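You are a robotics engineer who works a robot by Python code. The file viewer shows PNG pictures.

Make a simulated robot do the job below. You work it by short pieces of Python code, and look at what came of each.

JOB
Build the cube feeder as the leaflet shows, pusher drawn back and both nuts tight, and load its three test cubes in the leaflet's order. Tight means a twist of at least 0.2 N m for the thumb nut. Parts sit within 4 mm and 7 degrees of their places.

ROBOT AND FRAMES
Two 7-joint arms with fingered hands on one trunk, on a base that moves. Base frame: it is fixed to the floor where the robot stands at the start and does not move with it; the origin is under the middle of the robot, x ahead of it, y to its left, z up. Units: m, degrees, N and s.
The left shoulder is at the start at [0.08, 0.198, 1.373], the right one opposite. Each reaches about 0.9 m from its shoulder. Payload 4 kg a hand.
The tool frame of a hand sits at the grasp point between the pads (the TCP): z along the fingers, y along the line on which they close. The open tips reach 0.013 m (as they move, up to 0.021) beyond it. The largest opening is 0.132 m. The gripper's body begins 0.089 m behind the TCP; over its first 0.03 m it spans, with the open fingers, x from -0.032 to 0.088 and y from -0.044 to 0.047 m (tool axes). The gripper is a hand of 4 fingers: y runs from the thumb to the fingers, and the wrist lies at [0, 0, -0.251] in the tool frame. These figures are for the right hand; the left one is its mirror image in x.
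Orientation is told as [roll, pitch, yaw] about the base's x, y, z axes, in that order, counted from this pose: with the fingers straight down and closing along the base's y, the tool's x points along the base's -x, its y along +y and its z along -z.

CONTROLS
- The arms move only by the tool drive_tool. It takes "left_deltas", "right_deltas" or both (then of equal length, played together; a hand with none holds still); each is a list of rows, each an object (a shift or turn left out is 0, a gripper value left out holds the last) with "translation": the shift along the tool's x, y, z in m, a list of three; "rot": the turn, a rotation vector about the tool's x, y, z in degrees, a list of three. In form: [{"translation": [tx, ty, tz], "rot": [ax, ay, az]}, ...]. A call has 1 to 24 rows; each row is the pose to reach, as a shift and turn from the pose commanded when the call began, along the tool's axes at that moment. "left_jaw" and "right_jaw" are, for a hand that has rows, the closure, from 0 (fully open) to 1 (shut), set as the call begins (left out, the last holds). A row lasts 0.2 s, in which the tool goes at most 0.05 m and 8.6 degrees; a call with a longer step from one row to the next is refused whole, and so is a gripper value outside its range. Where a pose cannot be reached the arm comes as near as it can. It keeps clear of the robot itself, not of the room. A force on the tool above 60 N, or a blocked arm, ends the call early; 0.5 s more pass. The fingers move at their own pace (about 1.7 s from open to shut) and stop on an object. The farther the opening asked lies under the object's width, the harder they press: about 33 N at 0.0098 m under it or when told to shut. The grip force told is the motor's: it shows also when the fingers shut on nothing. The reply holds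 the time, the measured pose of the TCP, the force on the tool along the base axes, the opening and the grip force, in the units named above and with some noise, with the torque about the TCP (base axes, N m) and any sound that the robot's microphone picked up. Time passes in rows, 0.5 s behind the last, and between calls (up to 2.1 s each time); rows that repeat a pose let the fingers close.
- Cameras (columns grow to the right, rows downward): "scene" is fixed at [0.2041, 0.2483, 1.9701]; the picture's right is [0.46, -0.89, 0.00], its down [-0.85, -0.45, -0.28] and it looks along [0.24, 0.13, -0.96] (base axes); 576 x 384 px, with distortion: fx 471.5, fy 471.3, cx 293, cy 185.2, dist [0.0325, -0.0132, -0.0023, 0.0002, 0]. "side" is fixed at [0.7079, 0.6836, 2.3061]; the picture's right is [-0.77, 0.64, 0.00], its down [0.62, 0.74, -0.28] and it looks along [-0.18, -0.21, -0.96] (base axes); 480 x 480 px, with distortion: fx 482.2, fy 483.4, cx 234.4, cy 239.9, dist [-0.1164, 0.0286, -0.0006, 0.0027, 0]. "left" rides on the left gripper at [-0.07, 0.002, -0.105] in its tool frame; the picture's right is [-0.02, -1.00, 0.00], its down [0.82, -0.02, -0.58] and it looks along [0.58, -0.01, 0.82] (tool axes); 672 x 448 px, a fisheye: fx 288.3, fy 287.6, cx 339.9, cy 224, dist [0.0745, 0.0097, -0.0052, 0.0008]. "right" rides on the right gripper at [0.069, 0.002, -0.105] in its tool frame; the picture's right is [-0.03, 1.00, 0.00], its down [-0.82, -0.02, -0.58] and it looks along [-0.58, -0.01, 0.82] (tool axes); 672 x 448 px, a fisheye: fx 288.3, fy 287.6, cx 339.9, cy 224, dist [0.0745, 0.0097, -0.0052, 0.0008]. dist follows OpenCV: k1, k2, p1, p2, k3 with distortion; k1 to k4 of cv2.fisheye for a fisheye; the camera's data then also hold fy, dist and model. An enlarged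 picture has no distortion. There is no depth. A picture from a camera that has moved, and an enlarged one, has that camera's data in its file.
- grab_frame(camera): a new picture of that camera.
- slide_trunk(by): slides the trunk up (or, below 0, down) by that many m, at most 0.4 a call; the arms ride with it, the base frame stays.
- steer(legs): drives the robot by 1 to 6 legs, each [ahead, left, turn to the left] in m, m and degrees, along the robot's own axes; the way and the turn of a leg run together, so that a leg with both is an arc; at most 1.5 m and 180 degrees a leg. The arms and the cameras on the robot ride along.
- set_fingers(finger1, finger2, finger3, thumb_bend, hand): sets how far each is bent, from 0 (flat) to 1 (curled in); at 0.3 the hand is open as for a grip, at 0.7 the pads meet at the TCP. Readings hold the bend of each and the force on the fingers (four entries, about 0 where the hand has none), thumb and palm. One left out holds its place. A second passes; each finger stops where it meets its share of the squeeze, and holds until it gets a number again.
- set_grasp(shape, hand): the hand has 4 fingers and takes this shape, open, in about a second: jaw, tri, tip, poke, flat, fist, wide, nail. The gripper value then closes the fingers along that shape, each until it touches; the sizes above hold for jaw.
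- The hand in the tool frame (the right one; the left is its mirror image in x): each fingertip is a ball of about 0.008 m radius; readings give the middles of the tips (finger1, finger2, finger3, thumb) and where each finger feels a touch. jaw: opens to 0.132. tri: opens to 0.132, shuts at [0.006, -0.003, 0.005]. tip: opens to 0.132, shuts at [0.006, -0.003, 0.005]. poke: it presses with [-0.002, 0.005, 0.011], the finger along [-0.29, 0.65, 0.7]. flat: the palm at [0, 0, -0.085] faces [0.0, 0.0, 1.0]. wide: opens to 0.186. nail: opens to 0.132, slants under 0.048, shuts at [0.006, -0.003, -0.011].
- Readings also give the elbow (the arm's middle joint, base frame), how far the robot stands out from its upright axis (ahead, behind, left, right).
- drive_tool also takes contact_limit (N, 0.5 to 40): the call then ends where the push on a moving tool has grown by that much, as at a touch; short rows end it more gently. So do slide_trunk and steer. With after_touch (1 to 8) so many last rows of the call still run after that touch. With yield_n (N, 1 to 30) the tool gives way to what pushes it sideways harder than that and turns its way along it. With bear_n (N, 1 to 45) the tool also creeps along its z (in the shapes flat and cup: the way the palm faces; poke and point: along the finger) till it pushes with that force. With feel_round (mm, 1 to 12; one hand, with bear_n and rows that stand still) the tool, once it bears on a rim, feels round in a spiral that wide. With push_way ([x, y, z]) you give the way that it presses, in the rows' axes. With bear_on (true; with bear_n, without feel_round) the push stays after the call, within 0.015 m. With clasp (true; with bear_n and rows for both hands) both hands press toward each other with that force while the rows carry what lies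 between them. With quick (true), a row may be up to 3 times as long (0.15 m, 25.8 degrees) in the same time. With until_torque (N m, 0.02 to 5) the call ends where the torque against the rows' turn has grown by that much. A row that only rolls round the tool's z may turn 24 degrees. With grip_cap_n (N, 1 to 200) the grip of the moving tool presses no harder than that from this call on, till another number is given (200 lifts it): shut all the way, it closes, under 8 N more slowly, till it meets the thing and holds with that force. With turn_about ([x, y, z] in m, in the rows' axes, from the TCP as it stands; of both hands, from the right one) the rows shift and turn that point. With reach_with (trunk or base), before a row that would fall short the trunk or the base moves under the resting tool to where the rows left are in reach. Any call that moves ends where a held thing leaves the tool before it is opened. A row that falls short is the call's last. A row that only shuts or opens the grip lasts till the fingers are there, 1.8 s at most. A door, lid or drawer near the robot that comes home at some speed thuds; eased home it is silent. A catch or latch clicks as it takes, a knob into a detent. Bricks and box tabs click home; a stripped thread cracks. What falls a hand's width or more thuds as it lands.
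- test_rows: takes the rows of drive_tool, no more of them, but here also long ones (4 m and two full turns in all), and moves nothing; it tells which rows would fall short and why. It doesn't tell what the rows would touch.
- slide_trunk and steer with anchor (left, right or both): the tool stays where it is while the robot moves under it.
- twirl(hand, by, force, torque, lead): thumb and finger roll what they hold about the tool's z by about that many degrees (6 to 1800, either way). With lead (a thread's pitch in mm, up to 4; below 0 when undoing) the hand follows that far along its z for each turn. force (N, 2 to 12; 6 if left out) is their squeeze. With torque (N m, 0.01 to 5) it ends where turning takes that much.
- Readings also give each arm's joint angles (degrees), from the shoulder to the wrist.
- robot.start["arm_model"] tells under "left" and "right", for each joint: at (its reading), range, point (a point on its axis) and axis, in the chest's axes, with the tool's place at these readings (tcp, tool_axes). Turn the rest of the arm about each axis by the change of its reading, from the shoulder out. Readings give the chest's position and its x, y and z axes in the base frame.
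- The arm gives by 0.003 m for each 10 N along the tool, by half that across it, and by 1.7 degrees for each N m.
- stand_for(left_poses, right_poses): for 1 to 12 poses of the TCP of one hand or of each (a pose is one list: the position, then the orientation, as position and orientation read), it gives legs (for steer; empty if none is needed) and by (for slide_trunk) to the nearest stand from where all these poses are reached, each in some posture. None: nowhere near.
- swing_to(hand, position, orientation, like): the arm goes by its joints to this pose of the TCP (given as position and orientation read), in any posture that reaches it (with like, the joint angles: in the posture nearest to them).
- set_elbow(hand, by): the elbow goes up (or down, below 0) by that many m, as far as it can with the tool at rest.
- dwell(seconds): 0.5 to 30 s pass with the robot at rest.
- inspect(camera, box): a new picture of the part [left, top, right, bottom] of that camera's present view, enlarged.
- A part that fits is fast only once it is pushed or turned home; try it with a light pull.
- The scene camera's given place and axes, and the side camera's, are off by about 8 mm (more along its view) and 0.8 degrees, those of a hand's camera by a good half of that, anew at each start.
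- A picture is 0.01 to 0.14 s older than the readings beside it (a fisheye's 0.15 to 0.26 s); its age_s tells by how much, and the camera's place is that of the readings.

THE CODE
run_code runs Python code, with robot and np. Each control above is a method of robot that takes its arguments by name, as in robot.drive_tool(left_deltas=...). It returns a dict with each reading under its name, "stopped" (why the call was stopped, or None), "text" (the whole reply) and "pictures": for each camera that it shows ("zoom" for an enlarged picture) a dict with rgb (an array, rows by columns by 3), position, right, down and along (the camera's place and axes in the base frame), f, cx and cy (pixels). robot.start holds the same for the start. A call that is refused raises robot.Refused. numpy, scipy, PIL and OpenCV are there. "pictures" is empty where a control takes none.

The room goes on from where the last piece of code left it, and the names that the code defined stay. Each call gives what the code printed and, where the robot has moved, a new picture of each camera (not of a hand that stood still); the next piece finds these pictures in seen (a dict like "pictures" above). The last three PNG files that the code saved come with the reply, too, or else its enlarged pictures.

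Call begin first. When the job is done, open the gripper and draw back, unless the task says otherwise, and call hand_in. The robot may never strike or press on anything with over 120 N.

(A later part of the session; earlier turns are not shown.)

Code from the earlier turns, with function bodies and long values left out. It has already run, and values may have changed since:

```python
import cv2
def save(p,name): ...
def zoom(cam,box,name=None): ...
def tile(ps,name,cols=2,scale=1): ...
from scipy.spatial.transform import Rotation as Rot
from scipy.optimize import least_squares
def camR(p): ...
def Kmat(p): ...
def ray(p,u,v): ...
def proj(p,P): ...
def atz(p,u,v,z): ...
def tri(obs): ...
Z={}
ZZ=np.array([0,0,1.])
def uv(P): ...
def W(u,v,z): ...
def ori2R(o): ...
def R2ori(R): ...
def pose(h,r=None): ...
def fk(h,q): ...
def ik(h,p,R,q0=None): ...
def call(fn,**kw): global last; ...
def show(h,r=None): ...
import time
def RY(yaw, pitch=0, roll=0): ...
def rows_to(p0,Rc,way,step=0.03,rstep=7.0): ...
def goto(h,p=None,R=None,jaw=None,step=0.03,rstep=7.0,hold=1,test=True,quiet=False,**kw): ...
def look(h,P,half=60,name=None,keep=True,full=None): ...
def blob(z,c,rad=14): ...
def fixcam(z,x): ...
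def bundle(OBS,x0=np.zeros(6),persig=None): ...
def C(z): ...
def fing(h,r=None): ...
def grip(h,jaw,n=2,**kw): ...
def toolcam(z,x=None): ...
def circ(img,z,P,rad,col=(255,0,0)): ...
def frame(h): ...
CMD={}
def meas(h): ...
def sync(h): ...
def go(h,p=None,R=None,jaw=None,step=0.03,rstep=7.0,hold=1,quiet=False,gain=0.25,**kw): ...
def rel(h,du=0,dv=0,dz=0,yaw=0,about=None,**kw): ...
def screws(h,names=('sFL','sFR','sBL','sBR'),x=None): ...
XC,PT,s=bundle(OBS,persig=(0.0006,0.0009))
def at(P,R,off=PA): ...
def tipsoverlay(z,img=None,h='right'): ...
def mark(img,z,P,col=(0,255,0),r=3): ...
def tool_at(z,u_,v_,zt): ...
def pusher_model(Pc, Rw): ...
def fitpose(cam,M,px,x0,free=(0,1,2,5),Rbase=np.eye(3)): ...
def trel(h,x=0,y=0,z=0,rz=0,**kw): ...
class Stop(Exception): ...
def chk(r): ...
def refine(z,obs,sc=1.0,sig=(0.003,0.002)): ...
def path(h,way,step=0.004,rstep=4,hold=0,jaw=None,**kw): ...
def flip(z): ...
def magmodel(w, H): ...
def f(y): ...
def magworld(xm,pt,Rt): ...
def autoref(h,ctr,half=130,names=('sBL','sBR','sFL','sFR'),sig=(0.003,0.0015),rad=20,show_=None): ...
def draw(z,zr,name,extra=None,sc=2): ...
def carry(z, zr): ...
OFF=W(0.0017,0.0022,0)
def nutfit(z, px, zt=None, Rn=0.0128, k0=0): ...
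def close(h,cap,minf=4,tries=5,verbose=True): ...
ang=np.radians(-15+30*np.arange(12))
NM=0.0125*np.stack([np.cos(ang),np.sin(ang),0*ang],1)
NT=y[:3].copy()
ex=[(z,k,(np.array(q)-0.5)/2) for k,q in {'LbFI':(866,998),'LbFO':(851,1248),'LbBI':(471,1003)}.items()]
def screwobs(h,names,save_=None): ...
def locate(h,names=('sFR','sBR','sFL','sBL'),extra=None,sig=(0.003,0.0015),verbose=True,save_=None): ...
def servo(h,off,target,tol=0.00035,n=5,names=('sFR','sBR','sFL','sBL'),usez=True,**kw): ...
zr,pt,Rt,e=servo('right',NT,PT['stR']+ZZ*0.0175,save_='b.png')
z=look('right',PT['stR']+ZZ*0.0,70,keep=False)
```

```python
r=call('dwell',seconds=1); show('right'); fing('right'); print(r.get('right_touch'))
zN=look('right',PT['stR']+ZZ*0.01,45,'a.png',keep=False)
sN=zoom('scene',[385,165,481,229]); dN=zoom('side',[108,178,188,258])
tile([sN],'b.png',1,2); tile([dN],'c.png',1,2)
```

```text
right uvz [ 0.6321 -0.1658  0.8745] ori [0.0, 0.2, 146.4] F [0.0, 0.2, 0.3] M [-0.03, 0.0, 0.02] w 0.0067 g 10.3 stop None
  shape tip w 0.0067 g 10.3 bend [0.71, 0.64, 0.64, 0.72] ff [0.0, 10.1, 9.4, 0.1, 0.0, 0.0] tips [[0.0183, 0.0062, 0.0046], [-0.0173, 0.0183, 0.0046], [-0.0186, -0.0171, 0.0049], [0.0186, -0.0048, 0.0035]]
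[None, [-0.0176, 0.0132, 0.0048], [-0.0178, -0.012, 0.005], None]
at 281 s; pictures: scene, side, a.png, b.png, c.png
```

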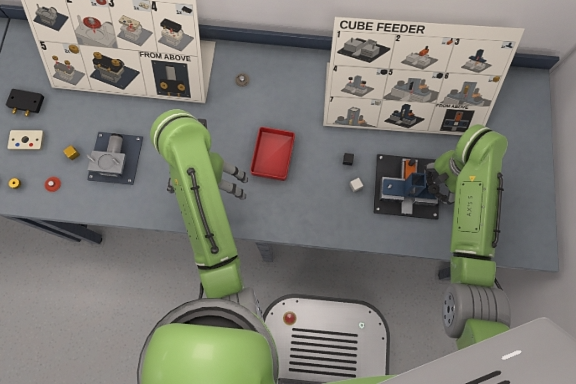

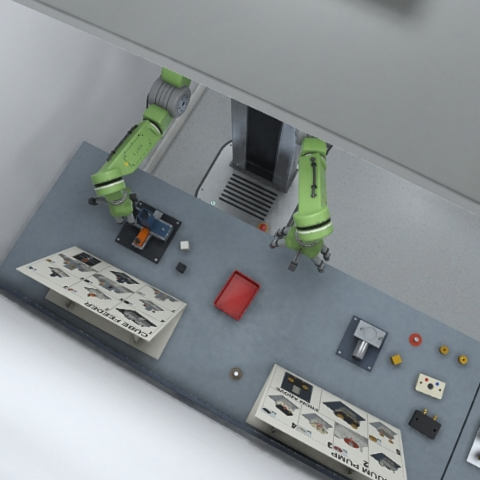

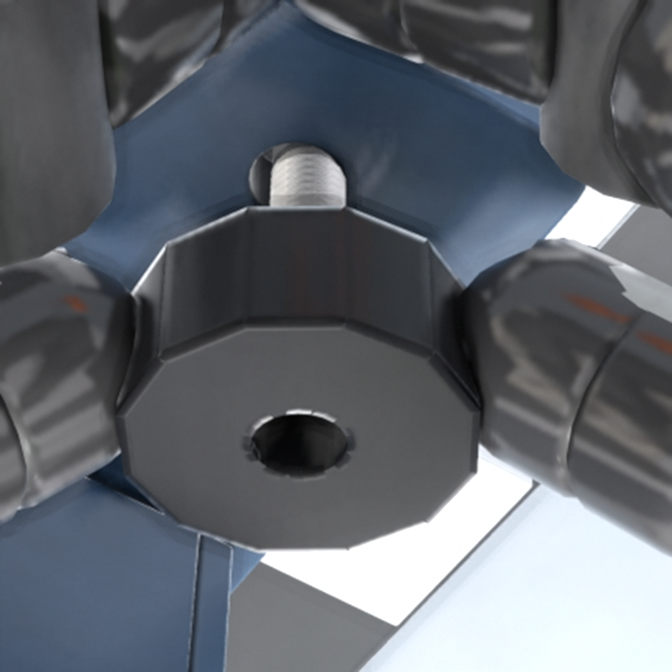

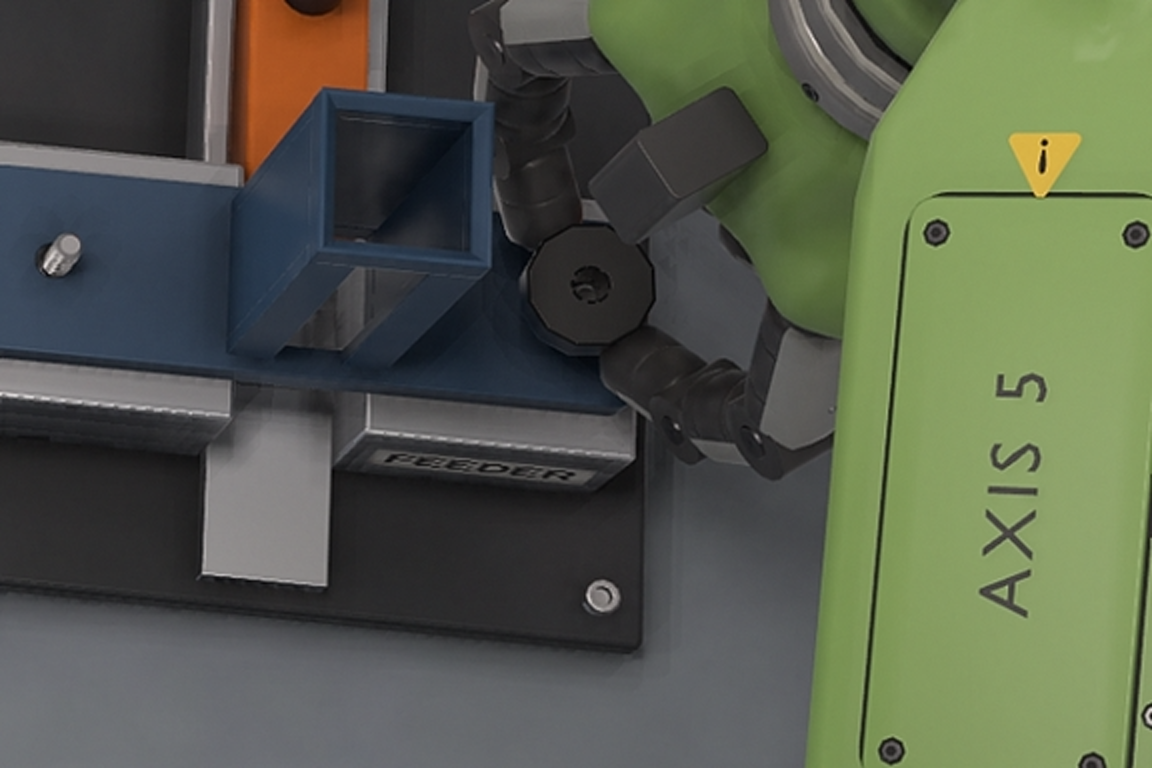

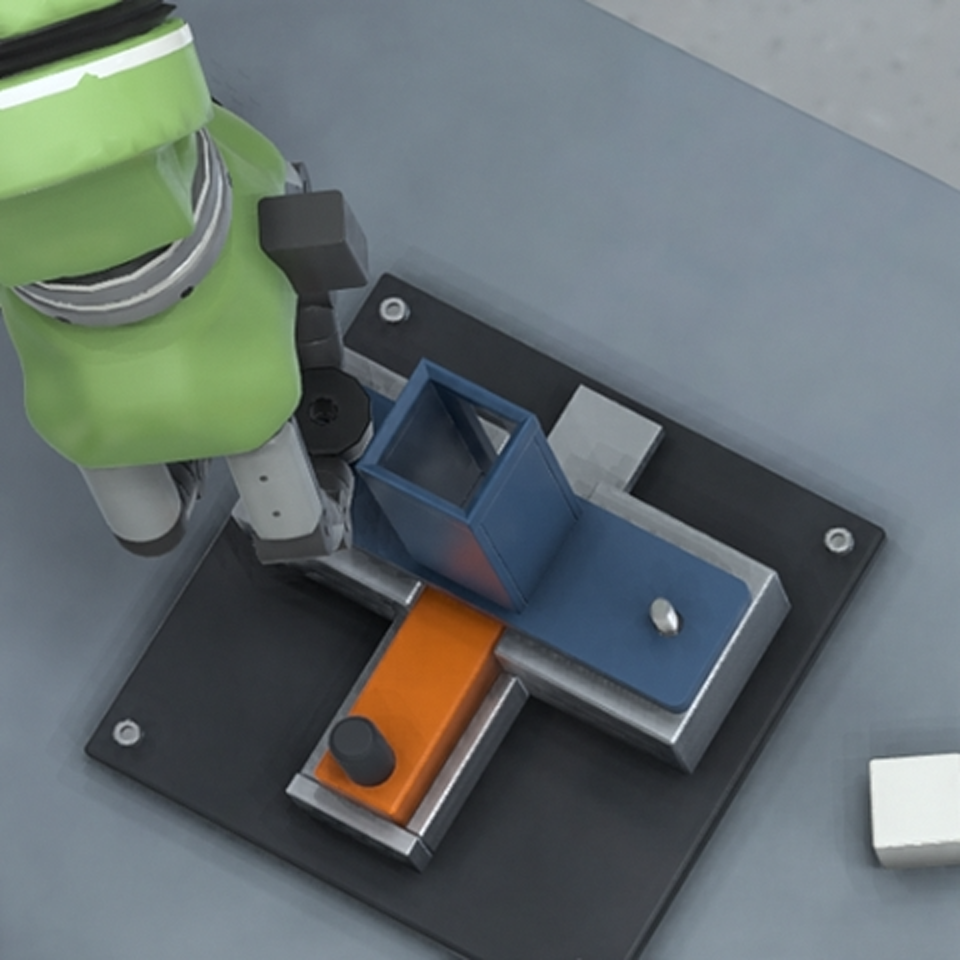

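```python
def calib(obs):
    def f(x): return np.concatenate([proj(fixcam(z,x),PT[k])-np.array(q) for z,k,q in obs]+[x[:3]/0.01*0.5,x[3:]/0.014*0.5])
    s=least_squares(f,np.zeros(6),x_scale=0.001); print(s.x[:3]*1000,np.degrees(s.x[3:]),np.round(s.fun[:-6],1)); return s.x
h2=lambda q:(np.array(q)-0.5)/2
sb0,db0=Z['s_base'],Z['d_base']
XS=calib([(sb0,'sFL',(135.8,306.8)),(sb0,'sBL',(149.5,58.8)),(sb0,'sBR',(412.8,84.8)),(sb0,'sFR',(407.9,333.9)),(sb0,'stL',(195,194)),(sb0,'stR',(402,214)),(sN,'stL',h2((68,245))),(sN,'sFR',h2((602,596))),(sb0,'LbBO',(159,153)),(sb0,'RbBO',(423,177)),(sb0,'wR',(325,73)),(sb0,'wL',(253,66))])
XD=calib([(db0,'sFL',(408,182)),(db0,'sFR',(191,69)),(db0,'sBL',(281,393)),(db0,'sBR',(62,275)),(db0,'stL',(322,214)),(db0,'stR',(156,128)),(dN,'sFR',h2((393,309))),(dN,'sFL',h2((838,539))),(dN,'sBR',h2((126,732))),(dN,'stL',h2((660,607)))])
zr,pt,Rt,n=locate('right')
S_,D_,H_=fixcam(sN,XS),fixcam(dN,XD),carry(zN,zr)
for obs in ([(S_,*h2((590,285))),(D_,*h2((324,409)))],[(S_,*h2((590,285))),(D_,*h2((324,409))),(H_,299,443)]):
    P,e=tri(obs); print(uv(P),e,'tool',Rt.T@(P-pt)*1000)
px=[(244,326),(347,323),(435,355),(481,411),(478,472),(430,522),(350,549),(258,550),(178,524),(122,474),(116,415),(159,358)]
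xn=fitpose(toolcam(zN),np.r_[NM,NM[[11,0,1,2]]+[0,0,0.0102]],px+[(166,242),(247,207),(344,206),(427,238)],[-0.018,0,0,0,0,0],free=range(6))
print(uv(pt+Rt@xn[:3]))
tt=[tri([(S_,*h2(a)),(D_,*h2(b))])[0] for a,b in [((324,88),(470,522)),((494,103),(360,467)),((490,268),(424,359)),((320,256),(534,415))]]
print([uv(t) for t in tt],uv(np.mean(tt,0)))
```

```text
[-1.4977 -0.1923 12.0827] [0.0265 0.1745 0.2479] [ 0.6 -0.2  0.1  0.1  0.5 -0.1  0.6  0.2  0.1 -0.1 -0.9  0.7  0.6 -0.3  0.7 -0.3 -0.7 -0.4 -0.8  1.5 -1.2 -0.5  0.1 -0.5]
[-12.4319   4.0838  27.7754] [-0.0353  0.0126  0.4073] [ 0.1 -0.3  0.2 -0.1  0.5 -0.1 -0.7  0.4 -0.5  0.4  0.4 -0.2  0.  -0.1 -0.6  0.4  0.6 -0.3 -0.1 -0.2]
 locate ['sBR', 'sBL'] shift [ 0.1 -0.   1.7] res 0.5 tool [ 0.6318 -0.1649  0.8759] [ -0.05   0.07 124.87]
[ 0.6195 -0.1474  0.8747] [0.00011714473782437864, 0.00011714473782420905] tool [-21.349    0.1126   1.2097]
[ 0.6195 -0.1475  0.8743] [0.00016968436524481177, 0.00012377271863549074, 6.233230674004115e-05] tool [-21.2381   0.1833   1.5516]
fit mm [-18.3141   0.4261  -1.7209] deg [ 0.3416 10.3243  0.583 ] rms 1.01
[ 0.6209 -0.1501  0.8776]
[array([ 0.6382, -0.0816,  0.9243]), array([ 0.6386, -0.1141,  0.9236]), array([ 0.606 , -0.1148,  0.9226]), array([ 0.6055, -0.0828,  0.9214])] [ 0.6221 -0.0983  0.923 ]
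at 283 s; pictures: 467_zoom.png, 468_zoom.png, 469_zoom.png
```

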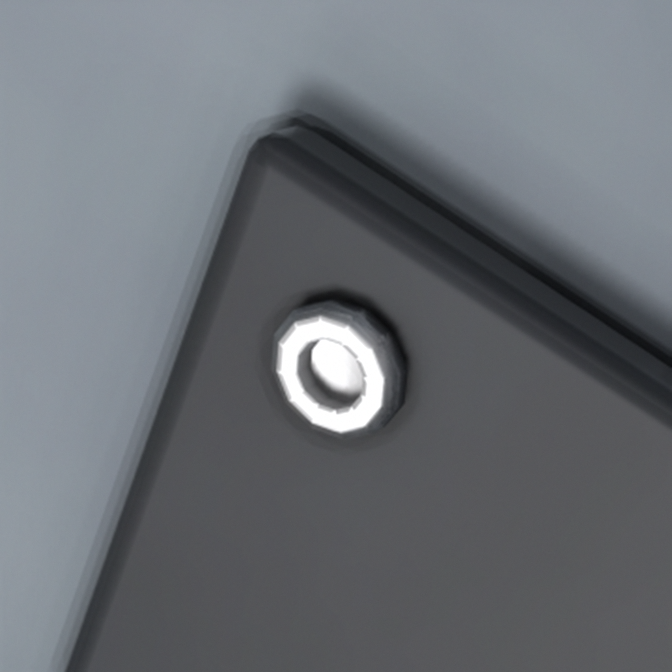

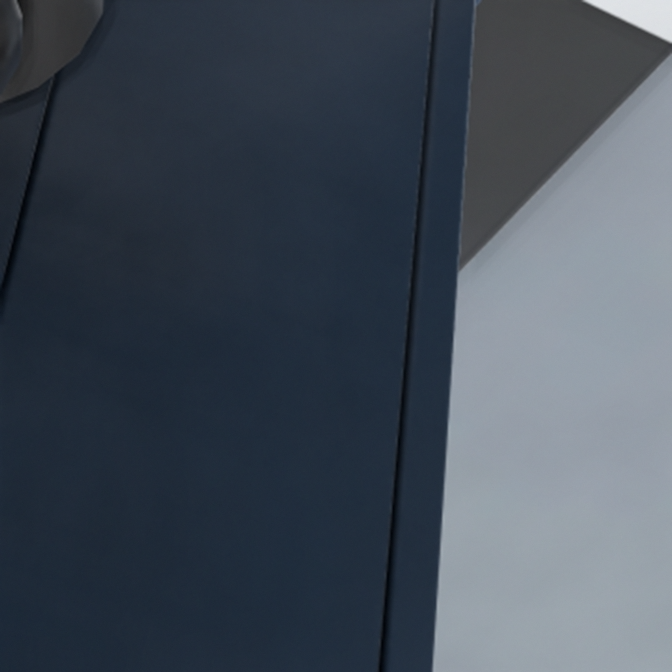

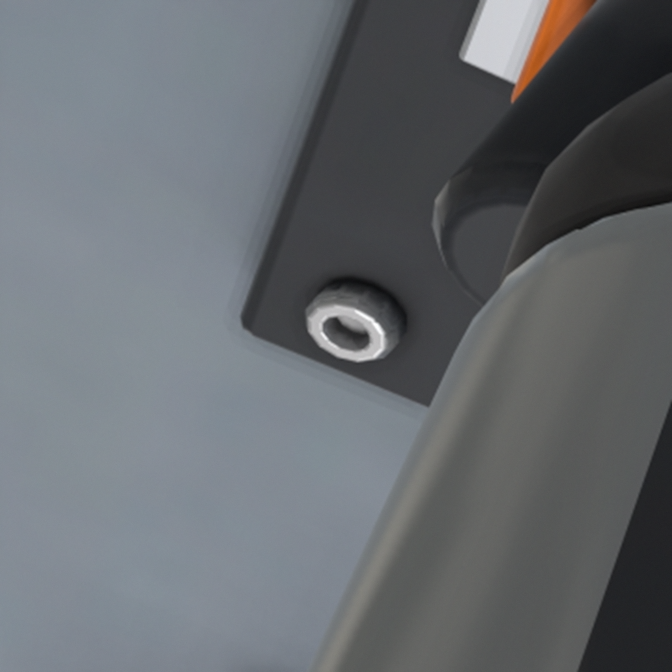

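```python
RN=0.01288; NM=RN*np.stack([np.cos(ang),np.sin(ang),0*ang],1)
xn=fitpose(toolcam(zN),np.r_[NM,NM[[11,0,1,2]]+[0,0,0.0105]],px+[(166,242),(247,207),(344,206),(427,238)],[-0.018,0,0,0,0,0],free=range(6))
def nutzoom(name='a.png',box=(290,198,380,288)):
    z=dict(zoom('right',box,name)); z['hand']='right'; return z
r=trel('right',0.0028,0,0,step=0.001,hold=2); fing('right')
zN=nutzoom(); zr,pt,Rt,n=locate('right')
tile([zoom('scene',[385,165,481,229])],'b.png',1,2)
```

```text
fit mm [-21.149    0.2783   1.4976] deg [ 0.3408 10.3309  0.5829] rms 1.02
right uvz [ 0.6331 -0.1678  0.875 ] ori [0.0, 0.2, 146.4] F [-0.8, -1.4, 0.2] M [0.04, 0.04, 0.02] w 0.0069 g 9.7 stop None
  shape tip w 0.0069 g 9.7 bend [0.71, 0.64, 0.64, 0.72] ff [0.1, 10.4, 8.8, 0.0, 0.0, 0.0] tips [[0.0183, 0.0062, 0.0046], [-0.0173, 0.0183, 0.0046], [-0.0186, -0.0171, 0.0049], [0.0186, -0.0048, 0.0035]]
 locate ['sBR', 'sBL'] shift [ 1.5 -0.6  2.5] res 0.9 tool [ 0.6336 -0.1662  0.8759] [  0.01   0.08 124.88]
at 287 s; pictures: scene, side, a.png, b.png
```

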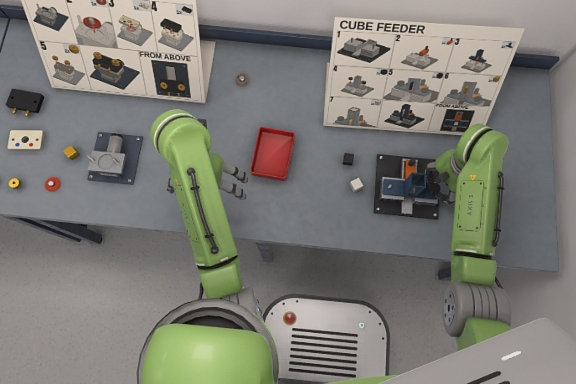

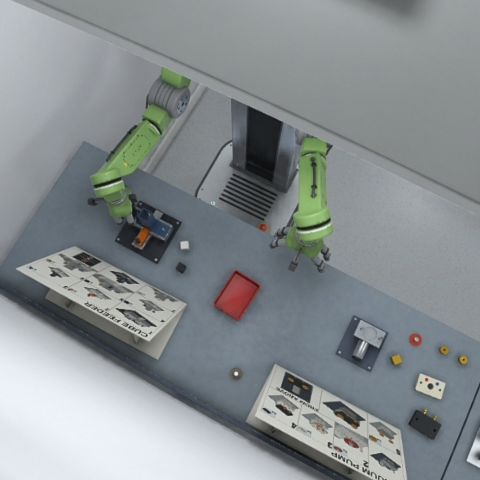

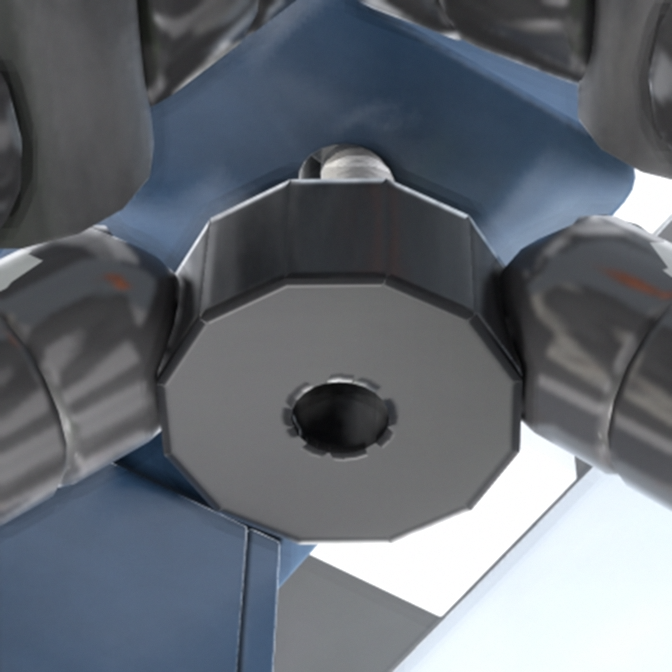

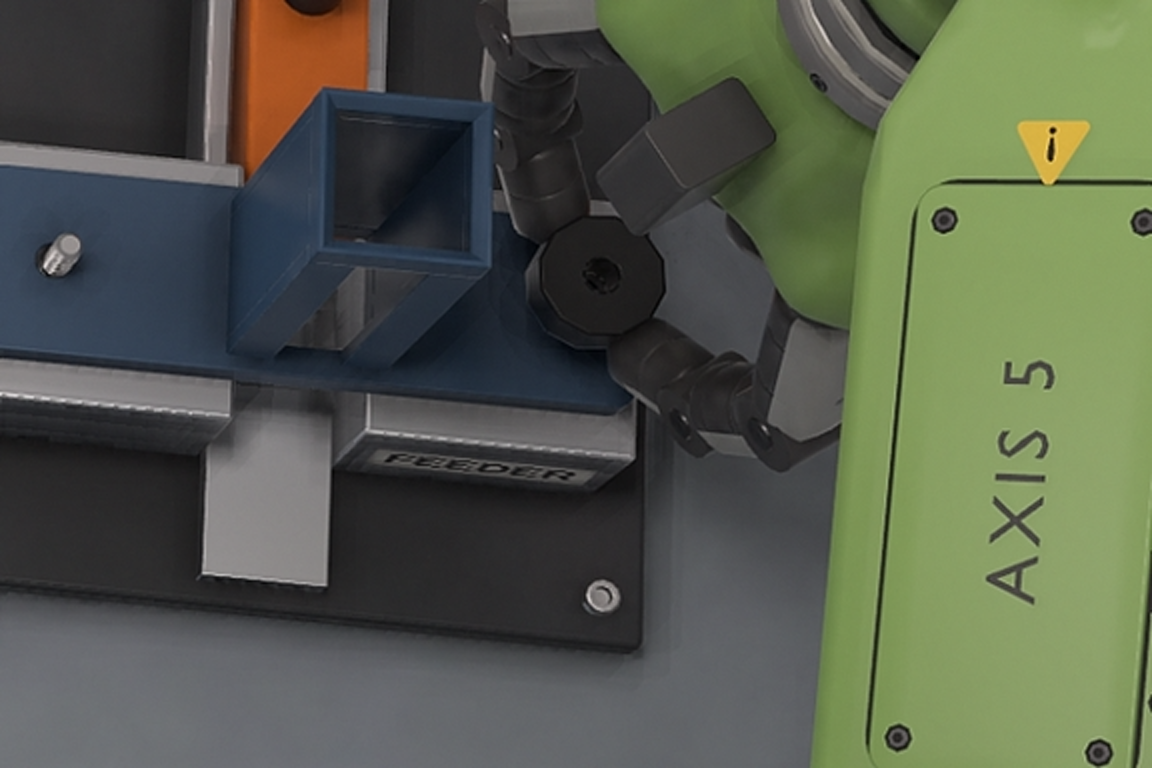

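```python
px=[(288,275),(388,275),(476,313),(524,380),(521,451),(473,509),(393,541),(300,541),(219,510),(163,453),(157,384),(200,316)]
xn=fitpose(toolcam(zN),np.r_[NM,NM[[11,0,1,2]]+[0,0,0.0105]],px+[(208,219),(290,181),(387,180),(470,216)],[-0.018,0,0,0,0,0],free=range(6))
Rn=Rt@Rot.from_rotvec(xn[3:],degrees=True).as_matrix(); top=pt+Rt@xn[:3]
print(uv(top),uv(top+Rn@[0,0,0.014]),uv(PT['stR']),'scene',uv(atz(fixcam(sN,XS),*h2((601,275)),top[2])))
s2=zoom('scene',[430,195,526,259]); d2=zoom('side',[85,150,165,230]); tile([s2],'a.png',1,2); tile([d2],'b.png',1,2)
```

```text
fit mm [-20.7784   0.5728   1.4785] deg [0.1483 1.9494 0.4212] rms 1.13
[ 0.6213 -0.1495  0.8744] [ 0.6216 -0.1499  0.8604] [ 0.6215 -0.1505  0.8596] scene [ 0.6218 -0.1495  0.8744]
at 290 s; pictures: a.png, b.png
```

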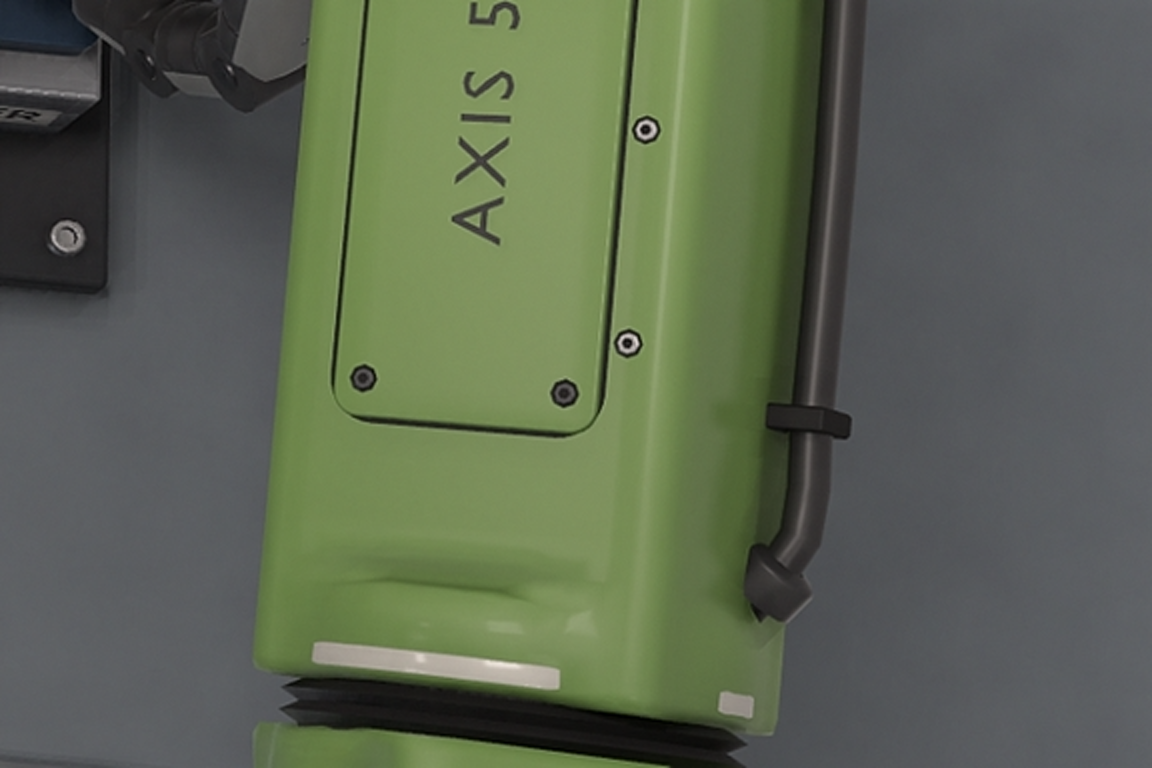

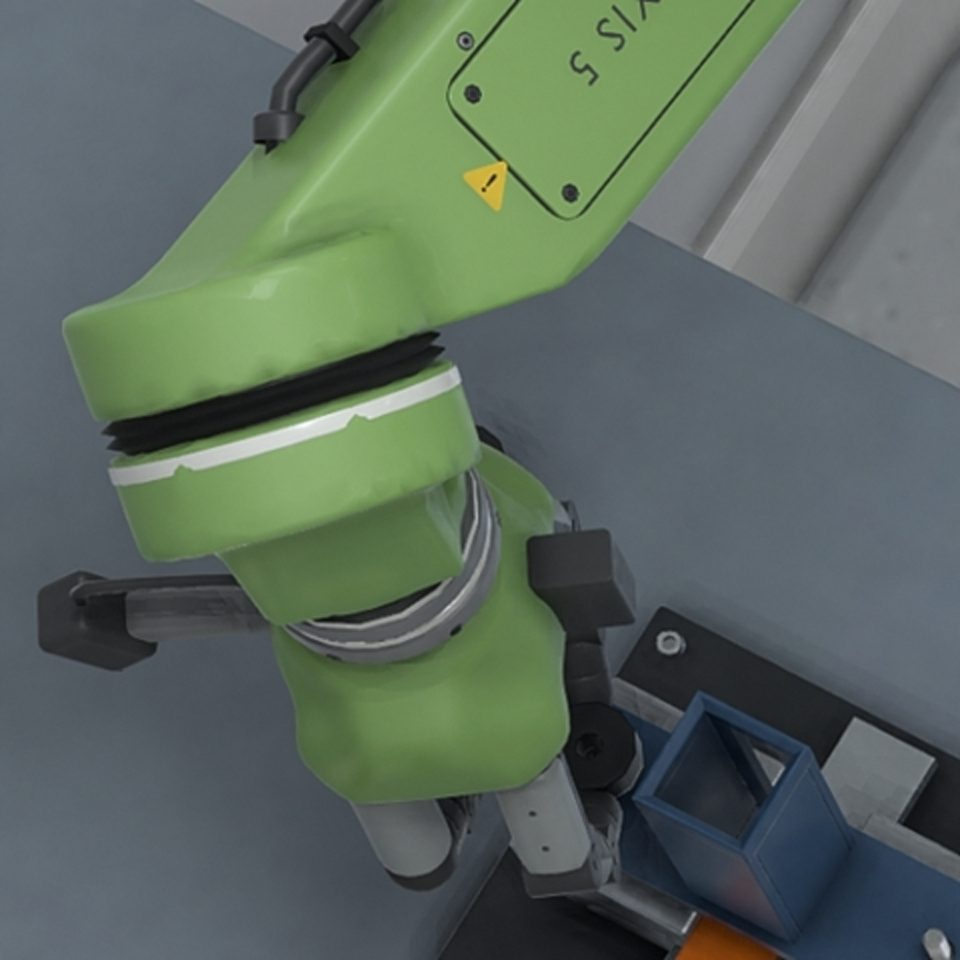

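```python
r=rel('right',du=0.0,dv=-0.0005,dz=-0.004,step=0.0005,hold=0,contact_limit=2.5); fing('right')
call('dwell',seconds=1); show('right')
zN=nutzoom(); zr,pt,Rt,n=locate('right')
```

```text
right uvz [ 0.6343 -0.1662  0.8725] ori [0.0, 0.2, 146.4] F [0.6, -1.5, -0.1] M [-0.01, -0.02, 0.0] w 0.007 g 9.9 stop stopped in row 6 (right hand): the force on the tool changed by as much as was asked; the commanded pose now lies on the row's line, as far along as the tool got
  shape tip w 0.007 g 9.9 bend [0.71, 0.64, 0.65, 0.72] ff [0.1, 10.2, 9.0, 0.1, 0.0, 0.1] tips [[0.0183, 0.0062, 0.0046], [-0.018, 0.018, 0.0055], [-0.0182, -0.017, 0.0049], [0.0186, -0.0048, 0.0035]]
right uvz [ 0.6343 -0.1662  0.8727] ori [0.0, 0.2, 146.4] F [0.2, -1.0, -1.1] M [0.01, 0.0, 0.05] w 0.007 g 10.1 stop None
 locate ['sBR', 'sBL'] shift [-0.3  0.7  2.1] res 0.6 tool [ 0.6334 -0.166   0.8749] [  0.05   0.26 124.84]
at 295 s; pictures: scene, side, a.png
```

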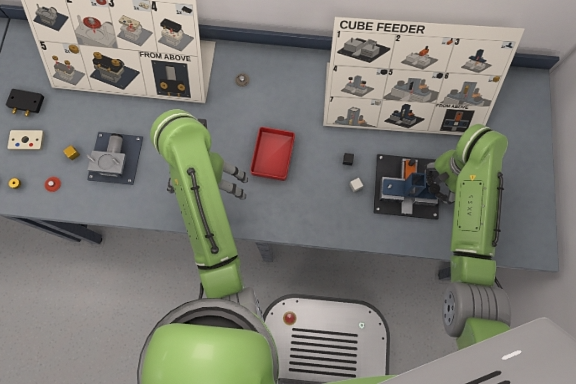

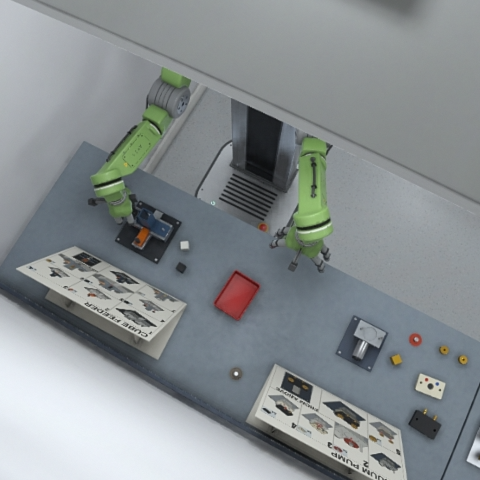

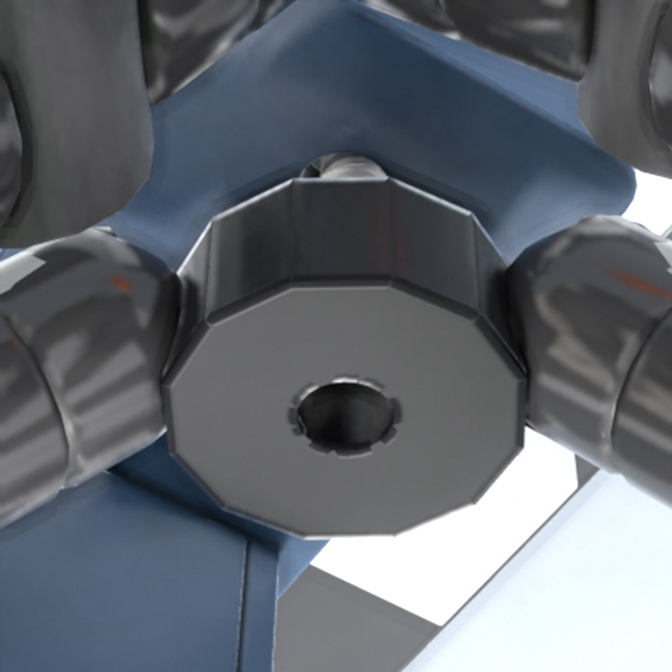

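```python
r=call('drive_tool',right_deltas=[{}]*8,bear_n=3); print(r['text'][-300:]); show('right'); fing('right'); sync('right')
zN=nutzoom(); zr,pt,Rt,n=locate('right')
```

```text
about the tool's z of: [250.0, -100.0]
trunk travel left (down, up): [-0.804, 0.036]
robot x, y, heading: [0.1151, 0.0908, 22.1]
stands out: [0.548, 0.275, 0.405, 0.299]
chest position: [0.1207, 0.0909, 1.3938]
chest axes: [[0.9259, 0.3777, -0.0013], [-0.3777, 0.9259, 0.0003], [0.0013, 0.0002, 1.0]]
right uvz [ 0.6333 -0.1677  0.8662] ori [0.0, 0.2, 146.4] F [-0.7, -3.3, 1.3] M [-0.02, 0.03, 0.05] w 0.007 g 9.7 stop None
  shape tip w 0.007 g 9.7 bend [0.71, 0.63, 0.65, 0.72] ff [0.0, 11.2, 8.1, 0.0, 0.0, 0.1] tips [[0.0183, 0.0062, 0.0046], [-0.018, 0.018, 0.0055], [-0.0179, -0.017, 0.0045], [0.0186, -0.0048, 0.0035]]
 locate ['sBR', 'sBL'] shift [-0.4 -0.6  2.3] res 0.7 tool [ 0.6338 -0.1663  0.8684] [  0.15   0.11 124.92]
at 300 s; pictures: scene, right, side, a.png
```

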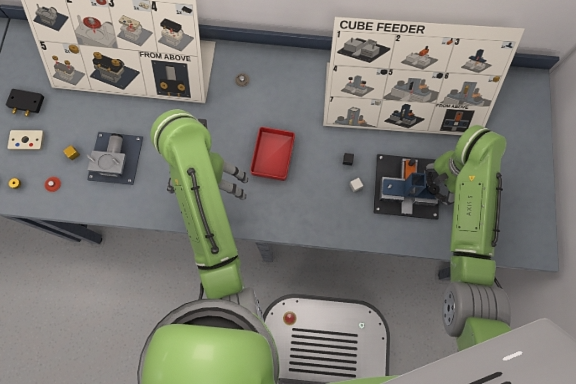

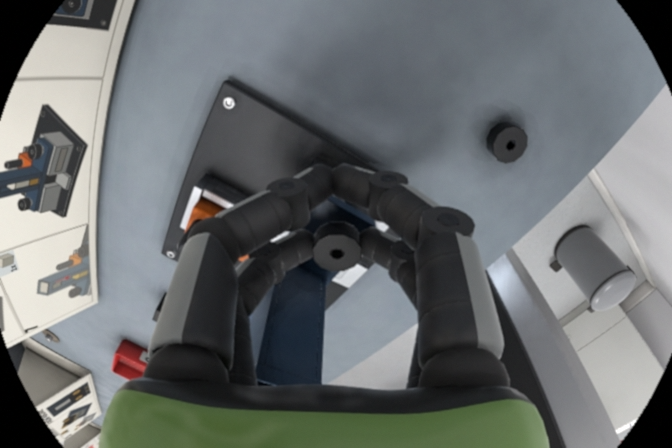

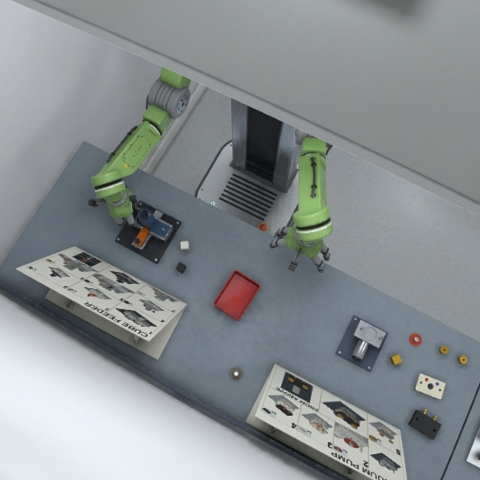

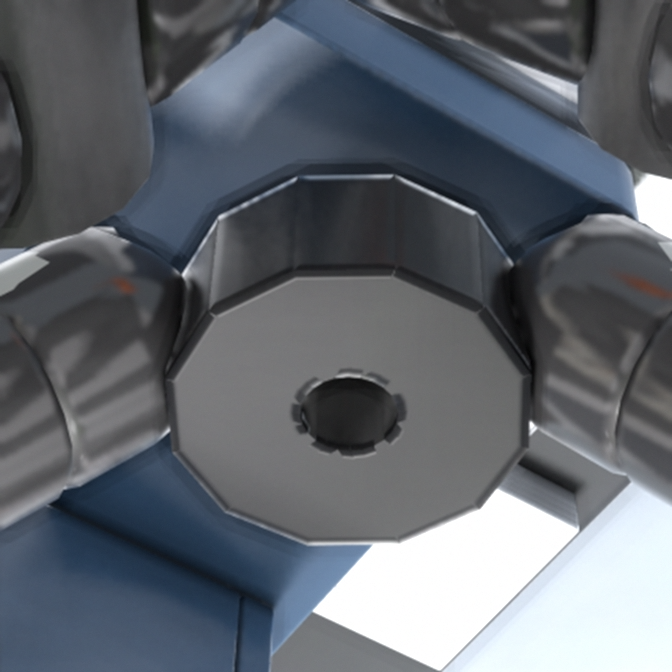

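```python
px=[(295,267),(395,267),(484,305),(531,375),(528,448),(480,509),(400,543),(307,543),(226,512),(171,451),(165,379),(208,308)]
xn=fitpose(toolcam(zN),np.r_[NM,NM[[11,0,1,2]]+[0,0,0.0105]],px+[(216,215),(298,176),(394,175),(477,213)],[-0.018,0,0,0,0,0],free=range(6))
print('nut top',uv(pt+Rt@xn[:3]), 'stud in tool',Rt.T@(PT['stR']-pt))
trel('right',0,0.0009,0,hold=2)
r=call('drive_tool',right_deltas=[{}]*8,bear_n=3); show('right'); fing('right'); sync('right')
zr,pt,Rt,n=locate('right')
AX=np.array([-0.0207,0.0005,0.005])
rows=[{'rot':[0,0,5.0*(i+1)]} for i in range(14)]
r=call('drive_tool',right_deltas=rows,bear_n=3,turn_about=list(map(float,AX)),until_torque=0.15); show('right'); fing('right'); sync('right'); print([l for l in r['text'].split('\n') if 'sound' in l or 'hear' in l])
zN=nutzoom(); zr,pt,Rt,n=locate('right')
```

```text
fit mm [-20.3245   1.0943   1.3446] deg [ 0.1402 -0.2514  0.3535] rms 1.07
nut top [ 0.6212 -0.1503  0.867 ] stud in tool [-0.02    0.001   0.0088]
right uvz [ 0.6329 -0.1678  0.8666] ori [0.0, 0.2, 146.4] F [1.9, -0.7, -1.6] M [-0.03, 0.01, 0.0] w 0.0069 g 10.7 stop None
right uvz [ 0.6329 -0.1678  0.8657] ori [0.0, 0.2, 146.4] F [0.9, -1.6, 2.6] M [0.02, 0.06, 0.03] w 0.007 g 10.1 stop None
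  shape tip w 0.007 g 10.1 bend [0.71, 0.64, 0.65, 0.72] ff [0.0, 10.9, 9.5, 0.1, 0.0, 0.0] tips [[0.0183, 0.0062, 0.0046], [-0.018, 0.018, 0.0055], [-0.0178, -0.0168, 0.0056], [0.0186, -0.0048, 0.0035]]
 locate ['sBR', 'sBL'] shift [1.4 0.3 2.5] res 0.8 tool [ 0.6333 -0.1665  0.8674] [ -0.09   0.13 124.85]
right uvz [ 0.6101 -0.1687  0.8651] ori [-0.4, -0.3, 76.4] F [1.7, 0.4, 1.8] M [0.01, -0.05, 0.01] w 0.0073 g 9.7 stop None
  shape tip w 0.0073 g 9.7 bend [0.71, 0.65, 0.64, 0.72] ff [0.0, 8.8, 10.8, 0.1, 0.0, 0.0] tips [[0.0183, 0.0062, 0.0046], [-0.0181, 0.017, 0.0045], [-0.0182, -0.0182, 0.0048], [0.0186, -0.0048, 0.0035]]
[]
 locate ['sFR', 'sBL'] shift [-0.6 -0.8  1.6] res 0.6 tool [ 0.6096 -0.1668  0.8667] [-0.31 -0.3  55.02]
at 309 s; pictures: scene, right, side, a.png
```

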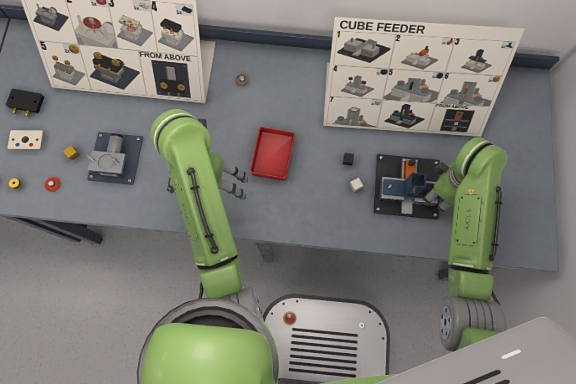

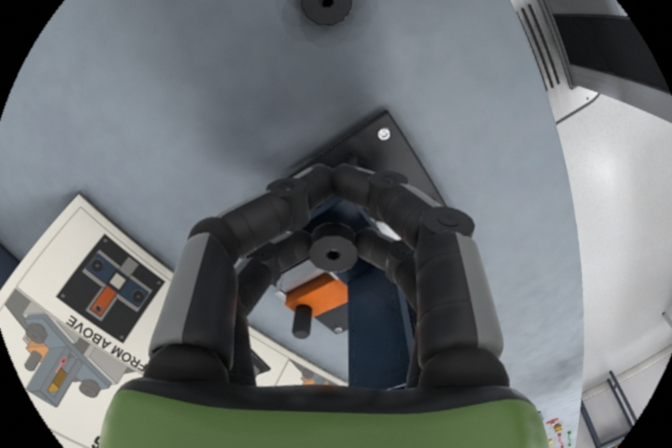

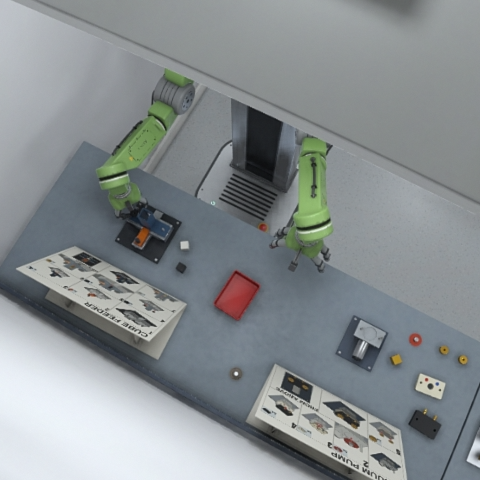

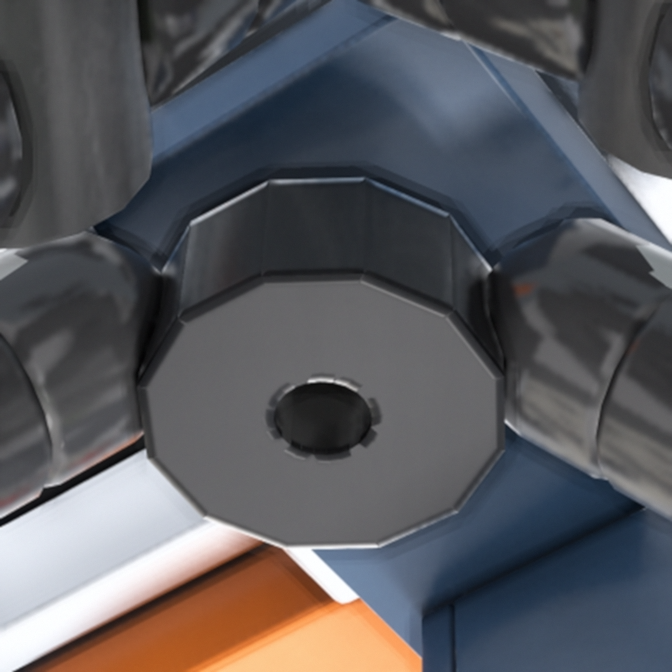

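```python
def sounds(r): return [l for l in r['text'].split('\n') if any(w in l.lower() for w in ('sound','heard','click','crack','thud'))]
def axtorque(r,ax,h='right'):
    p,R=pose(h,r); F=np.array(r[h+'_contact_force']); M=np.array(r[h+'_moment'])
    return float((M+np.cross(-(R@ax),F))[2])
def nuttop(z,zr,stud,guess):
    # height of the nut top from the centre of its dark hole, known to lie on the stud axis
    zz=carry(z,zr); im=cv2.GaussianBlur(cv2.cvtColor(np.asarray(z['rgb']).astype('uint8'),cv2.COLOR_RGB2GRAY),(0,0),2)
    return None
def stroke(stud,AXt,AXp,zp,psi0=126,deg=72,cap=10,tq=0.15,bear=None,dstep=6.0,verbose=False):
    chk(call('drive_tool',right_deltas=[{}]*2,right_jaw=0.73))
    p,R=CMD['right']; c=p+R@AXt; Rg=RY(psi0)
    way=[]; cur=Rot.from_matrix(Rg@R.T).as_rotvec(); n=int(max(1,np.ceil(np.degrees(np.linalg.norm(cur))/8)))
    for i in range(1,n+1):
        Ri=Rot.from_rotvec(cur*i/n).as_matrix()@R; way.append((c-Ri@AXt,Ri))
    rows=rows_to(p,R,way,0.03,8.3); rows+=[rows[-1]]*1
    chk(call('drive_tool',right_deltas=rows)); CMD['right']=way[-1]
    for it in range(3):
        zr,pt,Rt,k=locate('right',verbose=verbose)
        if k<2: print('few screws'); break
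        e=uv(stud-(pt+Rt@AXp)); e[2]=zp-pt[2]
        if np.abs(e).max()>0.006: raise Stop('big error %s'%e)
        if np.hypot(e[0],e[1])<0.0009 and abs(e[2])<0.0007: break
        chk(rel('right',du=e[0]*.85,dv=e[1]*.85,dz=e[2]*.85,hold=1,quiet=True))
    r0=close('right',cap,verbose=False)
    n=int(round(deg/dstep)); rows=[{'rot':[0,0,deg*(i+1)/n]} for i in range(n)]
    kw=dict(bear_n=bear) if bear else {}
    p,R=CMD['right']
    r=call('drive_tool',right_deltas=rows,turn_about=list(map(float,AXt)),until_torque=tq,**kw)
    if r['stopped'] or bear: sync('right')
    else:
        R2=R@Rot.from_euler('z',deg,degrees=True).as_matrix(); CMD['right']=(p+R@AXt-R2@AXt,R2)
    turned=(r0['right_orientation'][2]-r['right_orientation'][2])%360
    print('e',np.round(e*1000,1),'ff0',r0['right_finger forces'],'| turned',round(turned,1),'z',r['right_position'][2],'F',r['right_contact_force'],'Tz',round(axtorque(r,AXt),3),'ff',r['right_finger forces'],r['stopped'],sounds(r))
    return r
AXt=np.array([-0.019,0.0003,0.005]); AXp=np.array([-0.0198,0.0004,0.005])
t0=time.time()
for i in range(3): r=stroke(PT['stR'],AXt,AXp,0.8650,bear=2)
print(time.time()-t0)
zN=nutzoom(); zr,pt,Rt,n=locate('right')
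```

```text
few screws
Traceback (most recent call last):
  File "code70", line 38, in <module>
    for i in range(3): r=stroke(PT['stR'],AXt,AXp,0.8650,bear=2)
                         ~~~~~~^^^^^^^^^^^^^^^^^^^^^^^^^^^^^^^^^
  File "code70", line 34, in stroke
    print('e',np.round(e*1000,1),'ff0',r0['right_finger forces'],'| turned',round(turned,1),'z',r['right_position'][2],'F',r['right_contact_force'],'Tz',round(axtorque(r,AXt),3),'ff',r['right_finger forces'],r['stopped'],sounds(r))
                       ^
UnboundLocalError: cannot access local variable 'e' where it is not associated with a value
at 320 s; pictures: scene, right, side, 521_zoom.png, 522_zoom.png, 523_zoom.png
```

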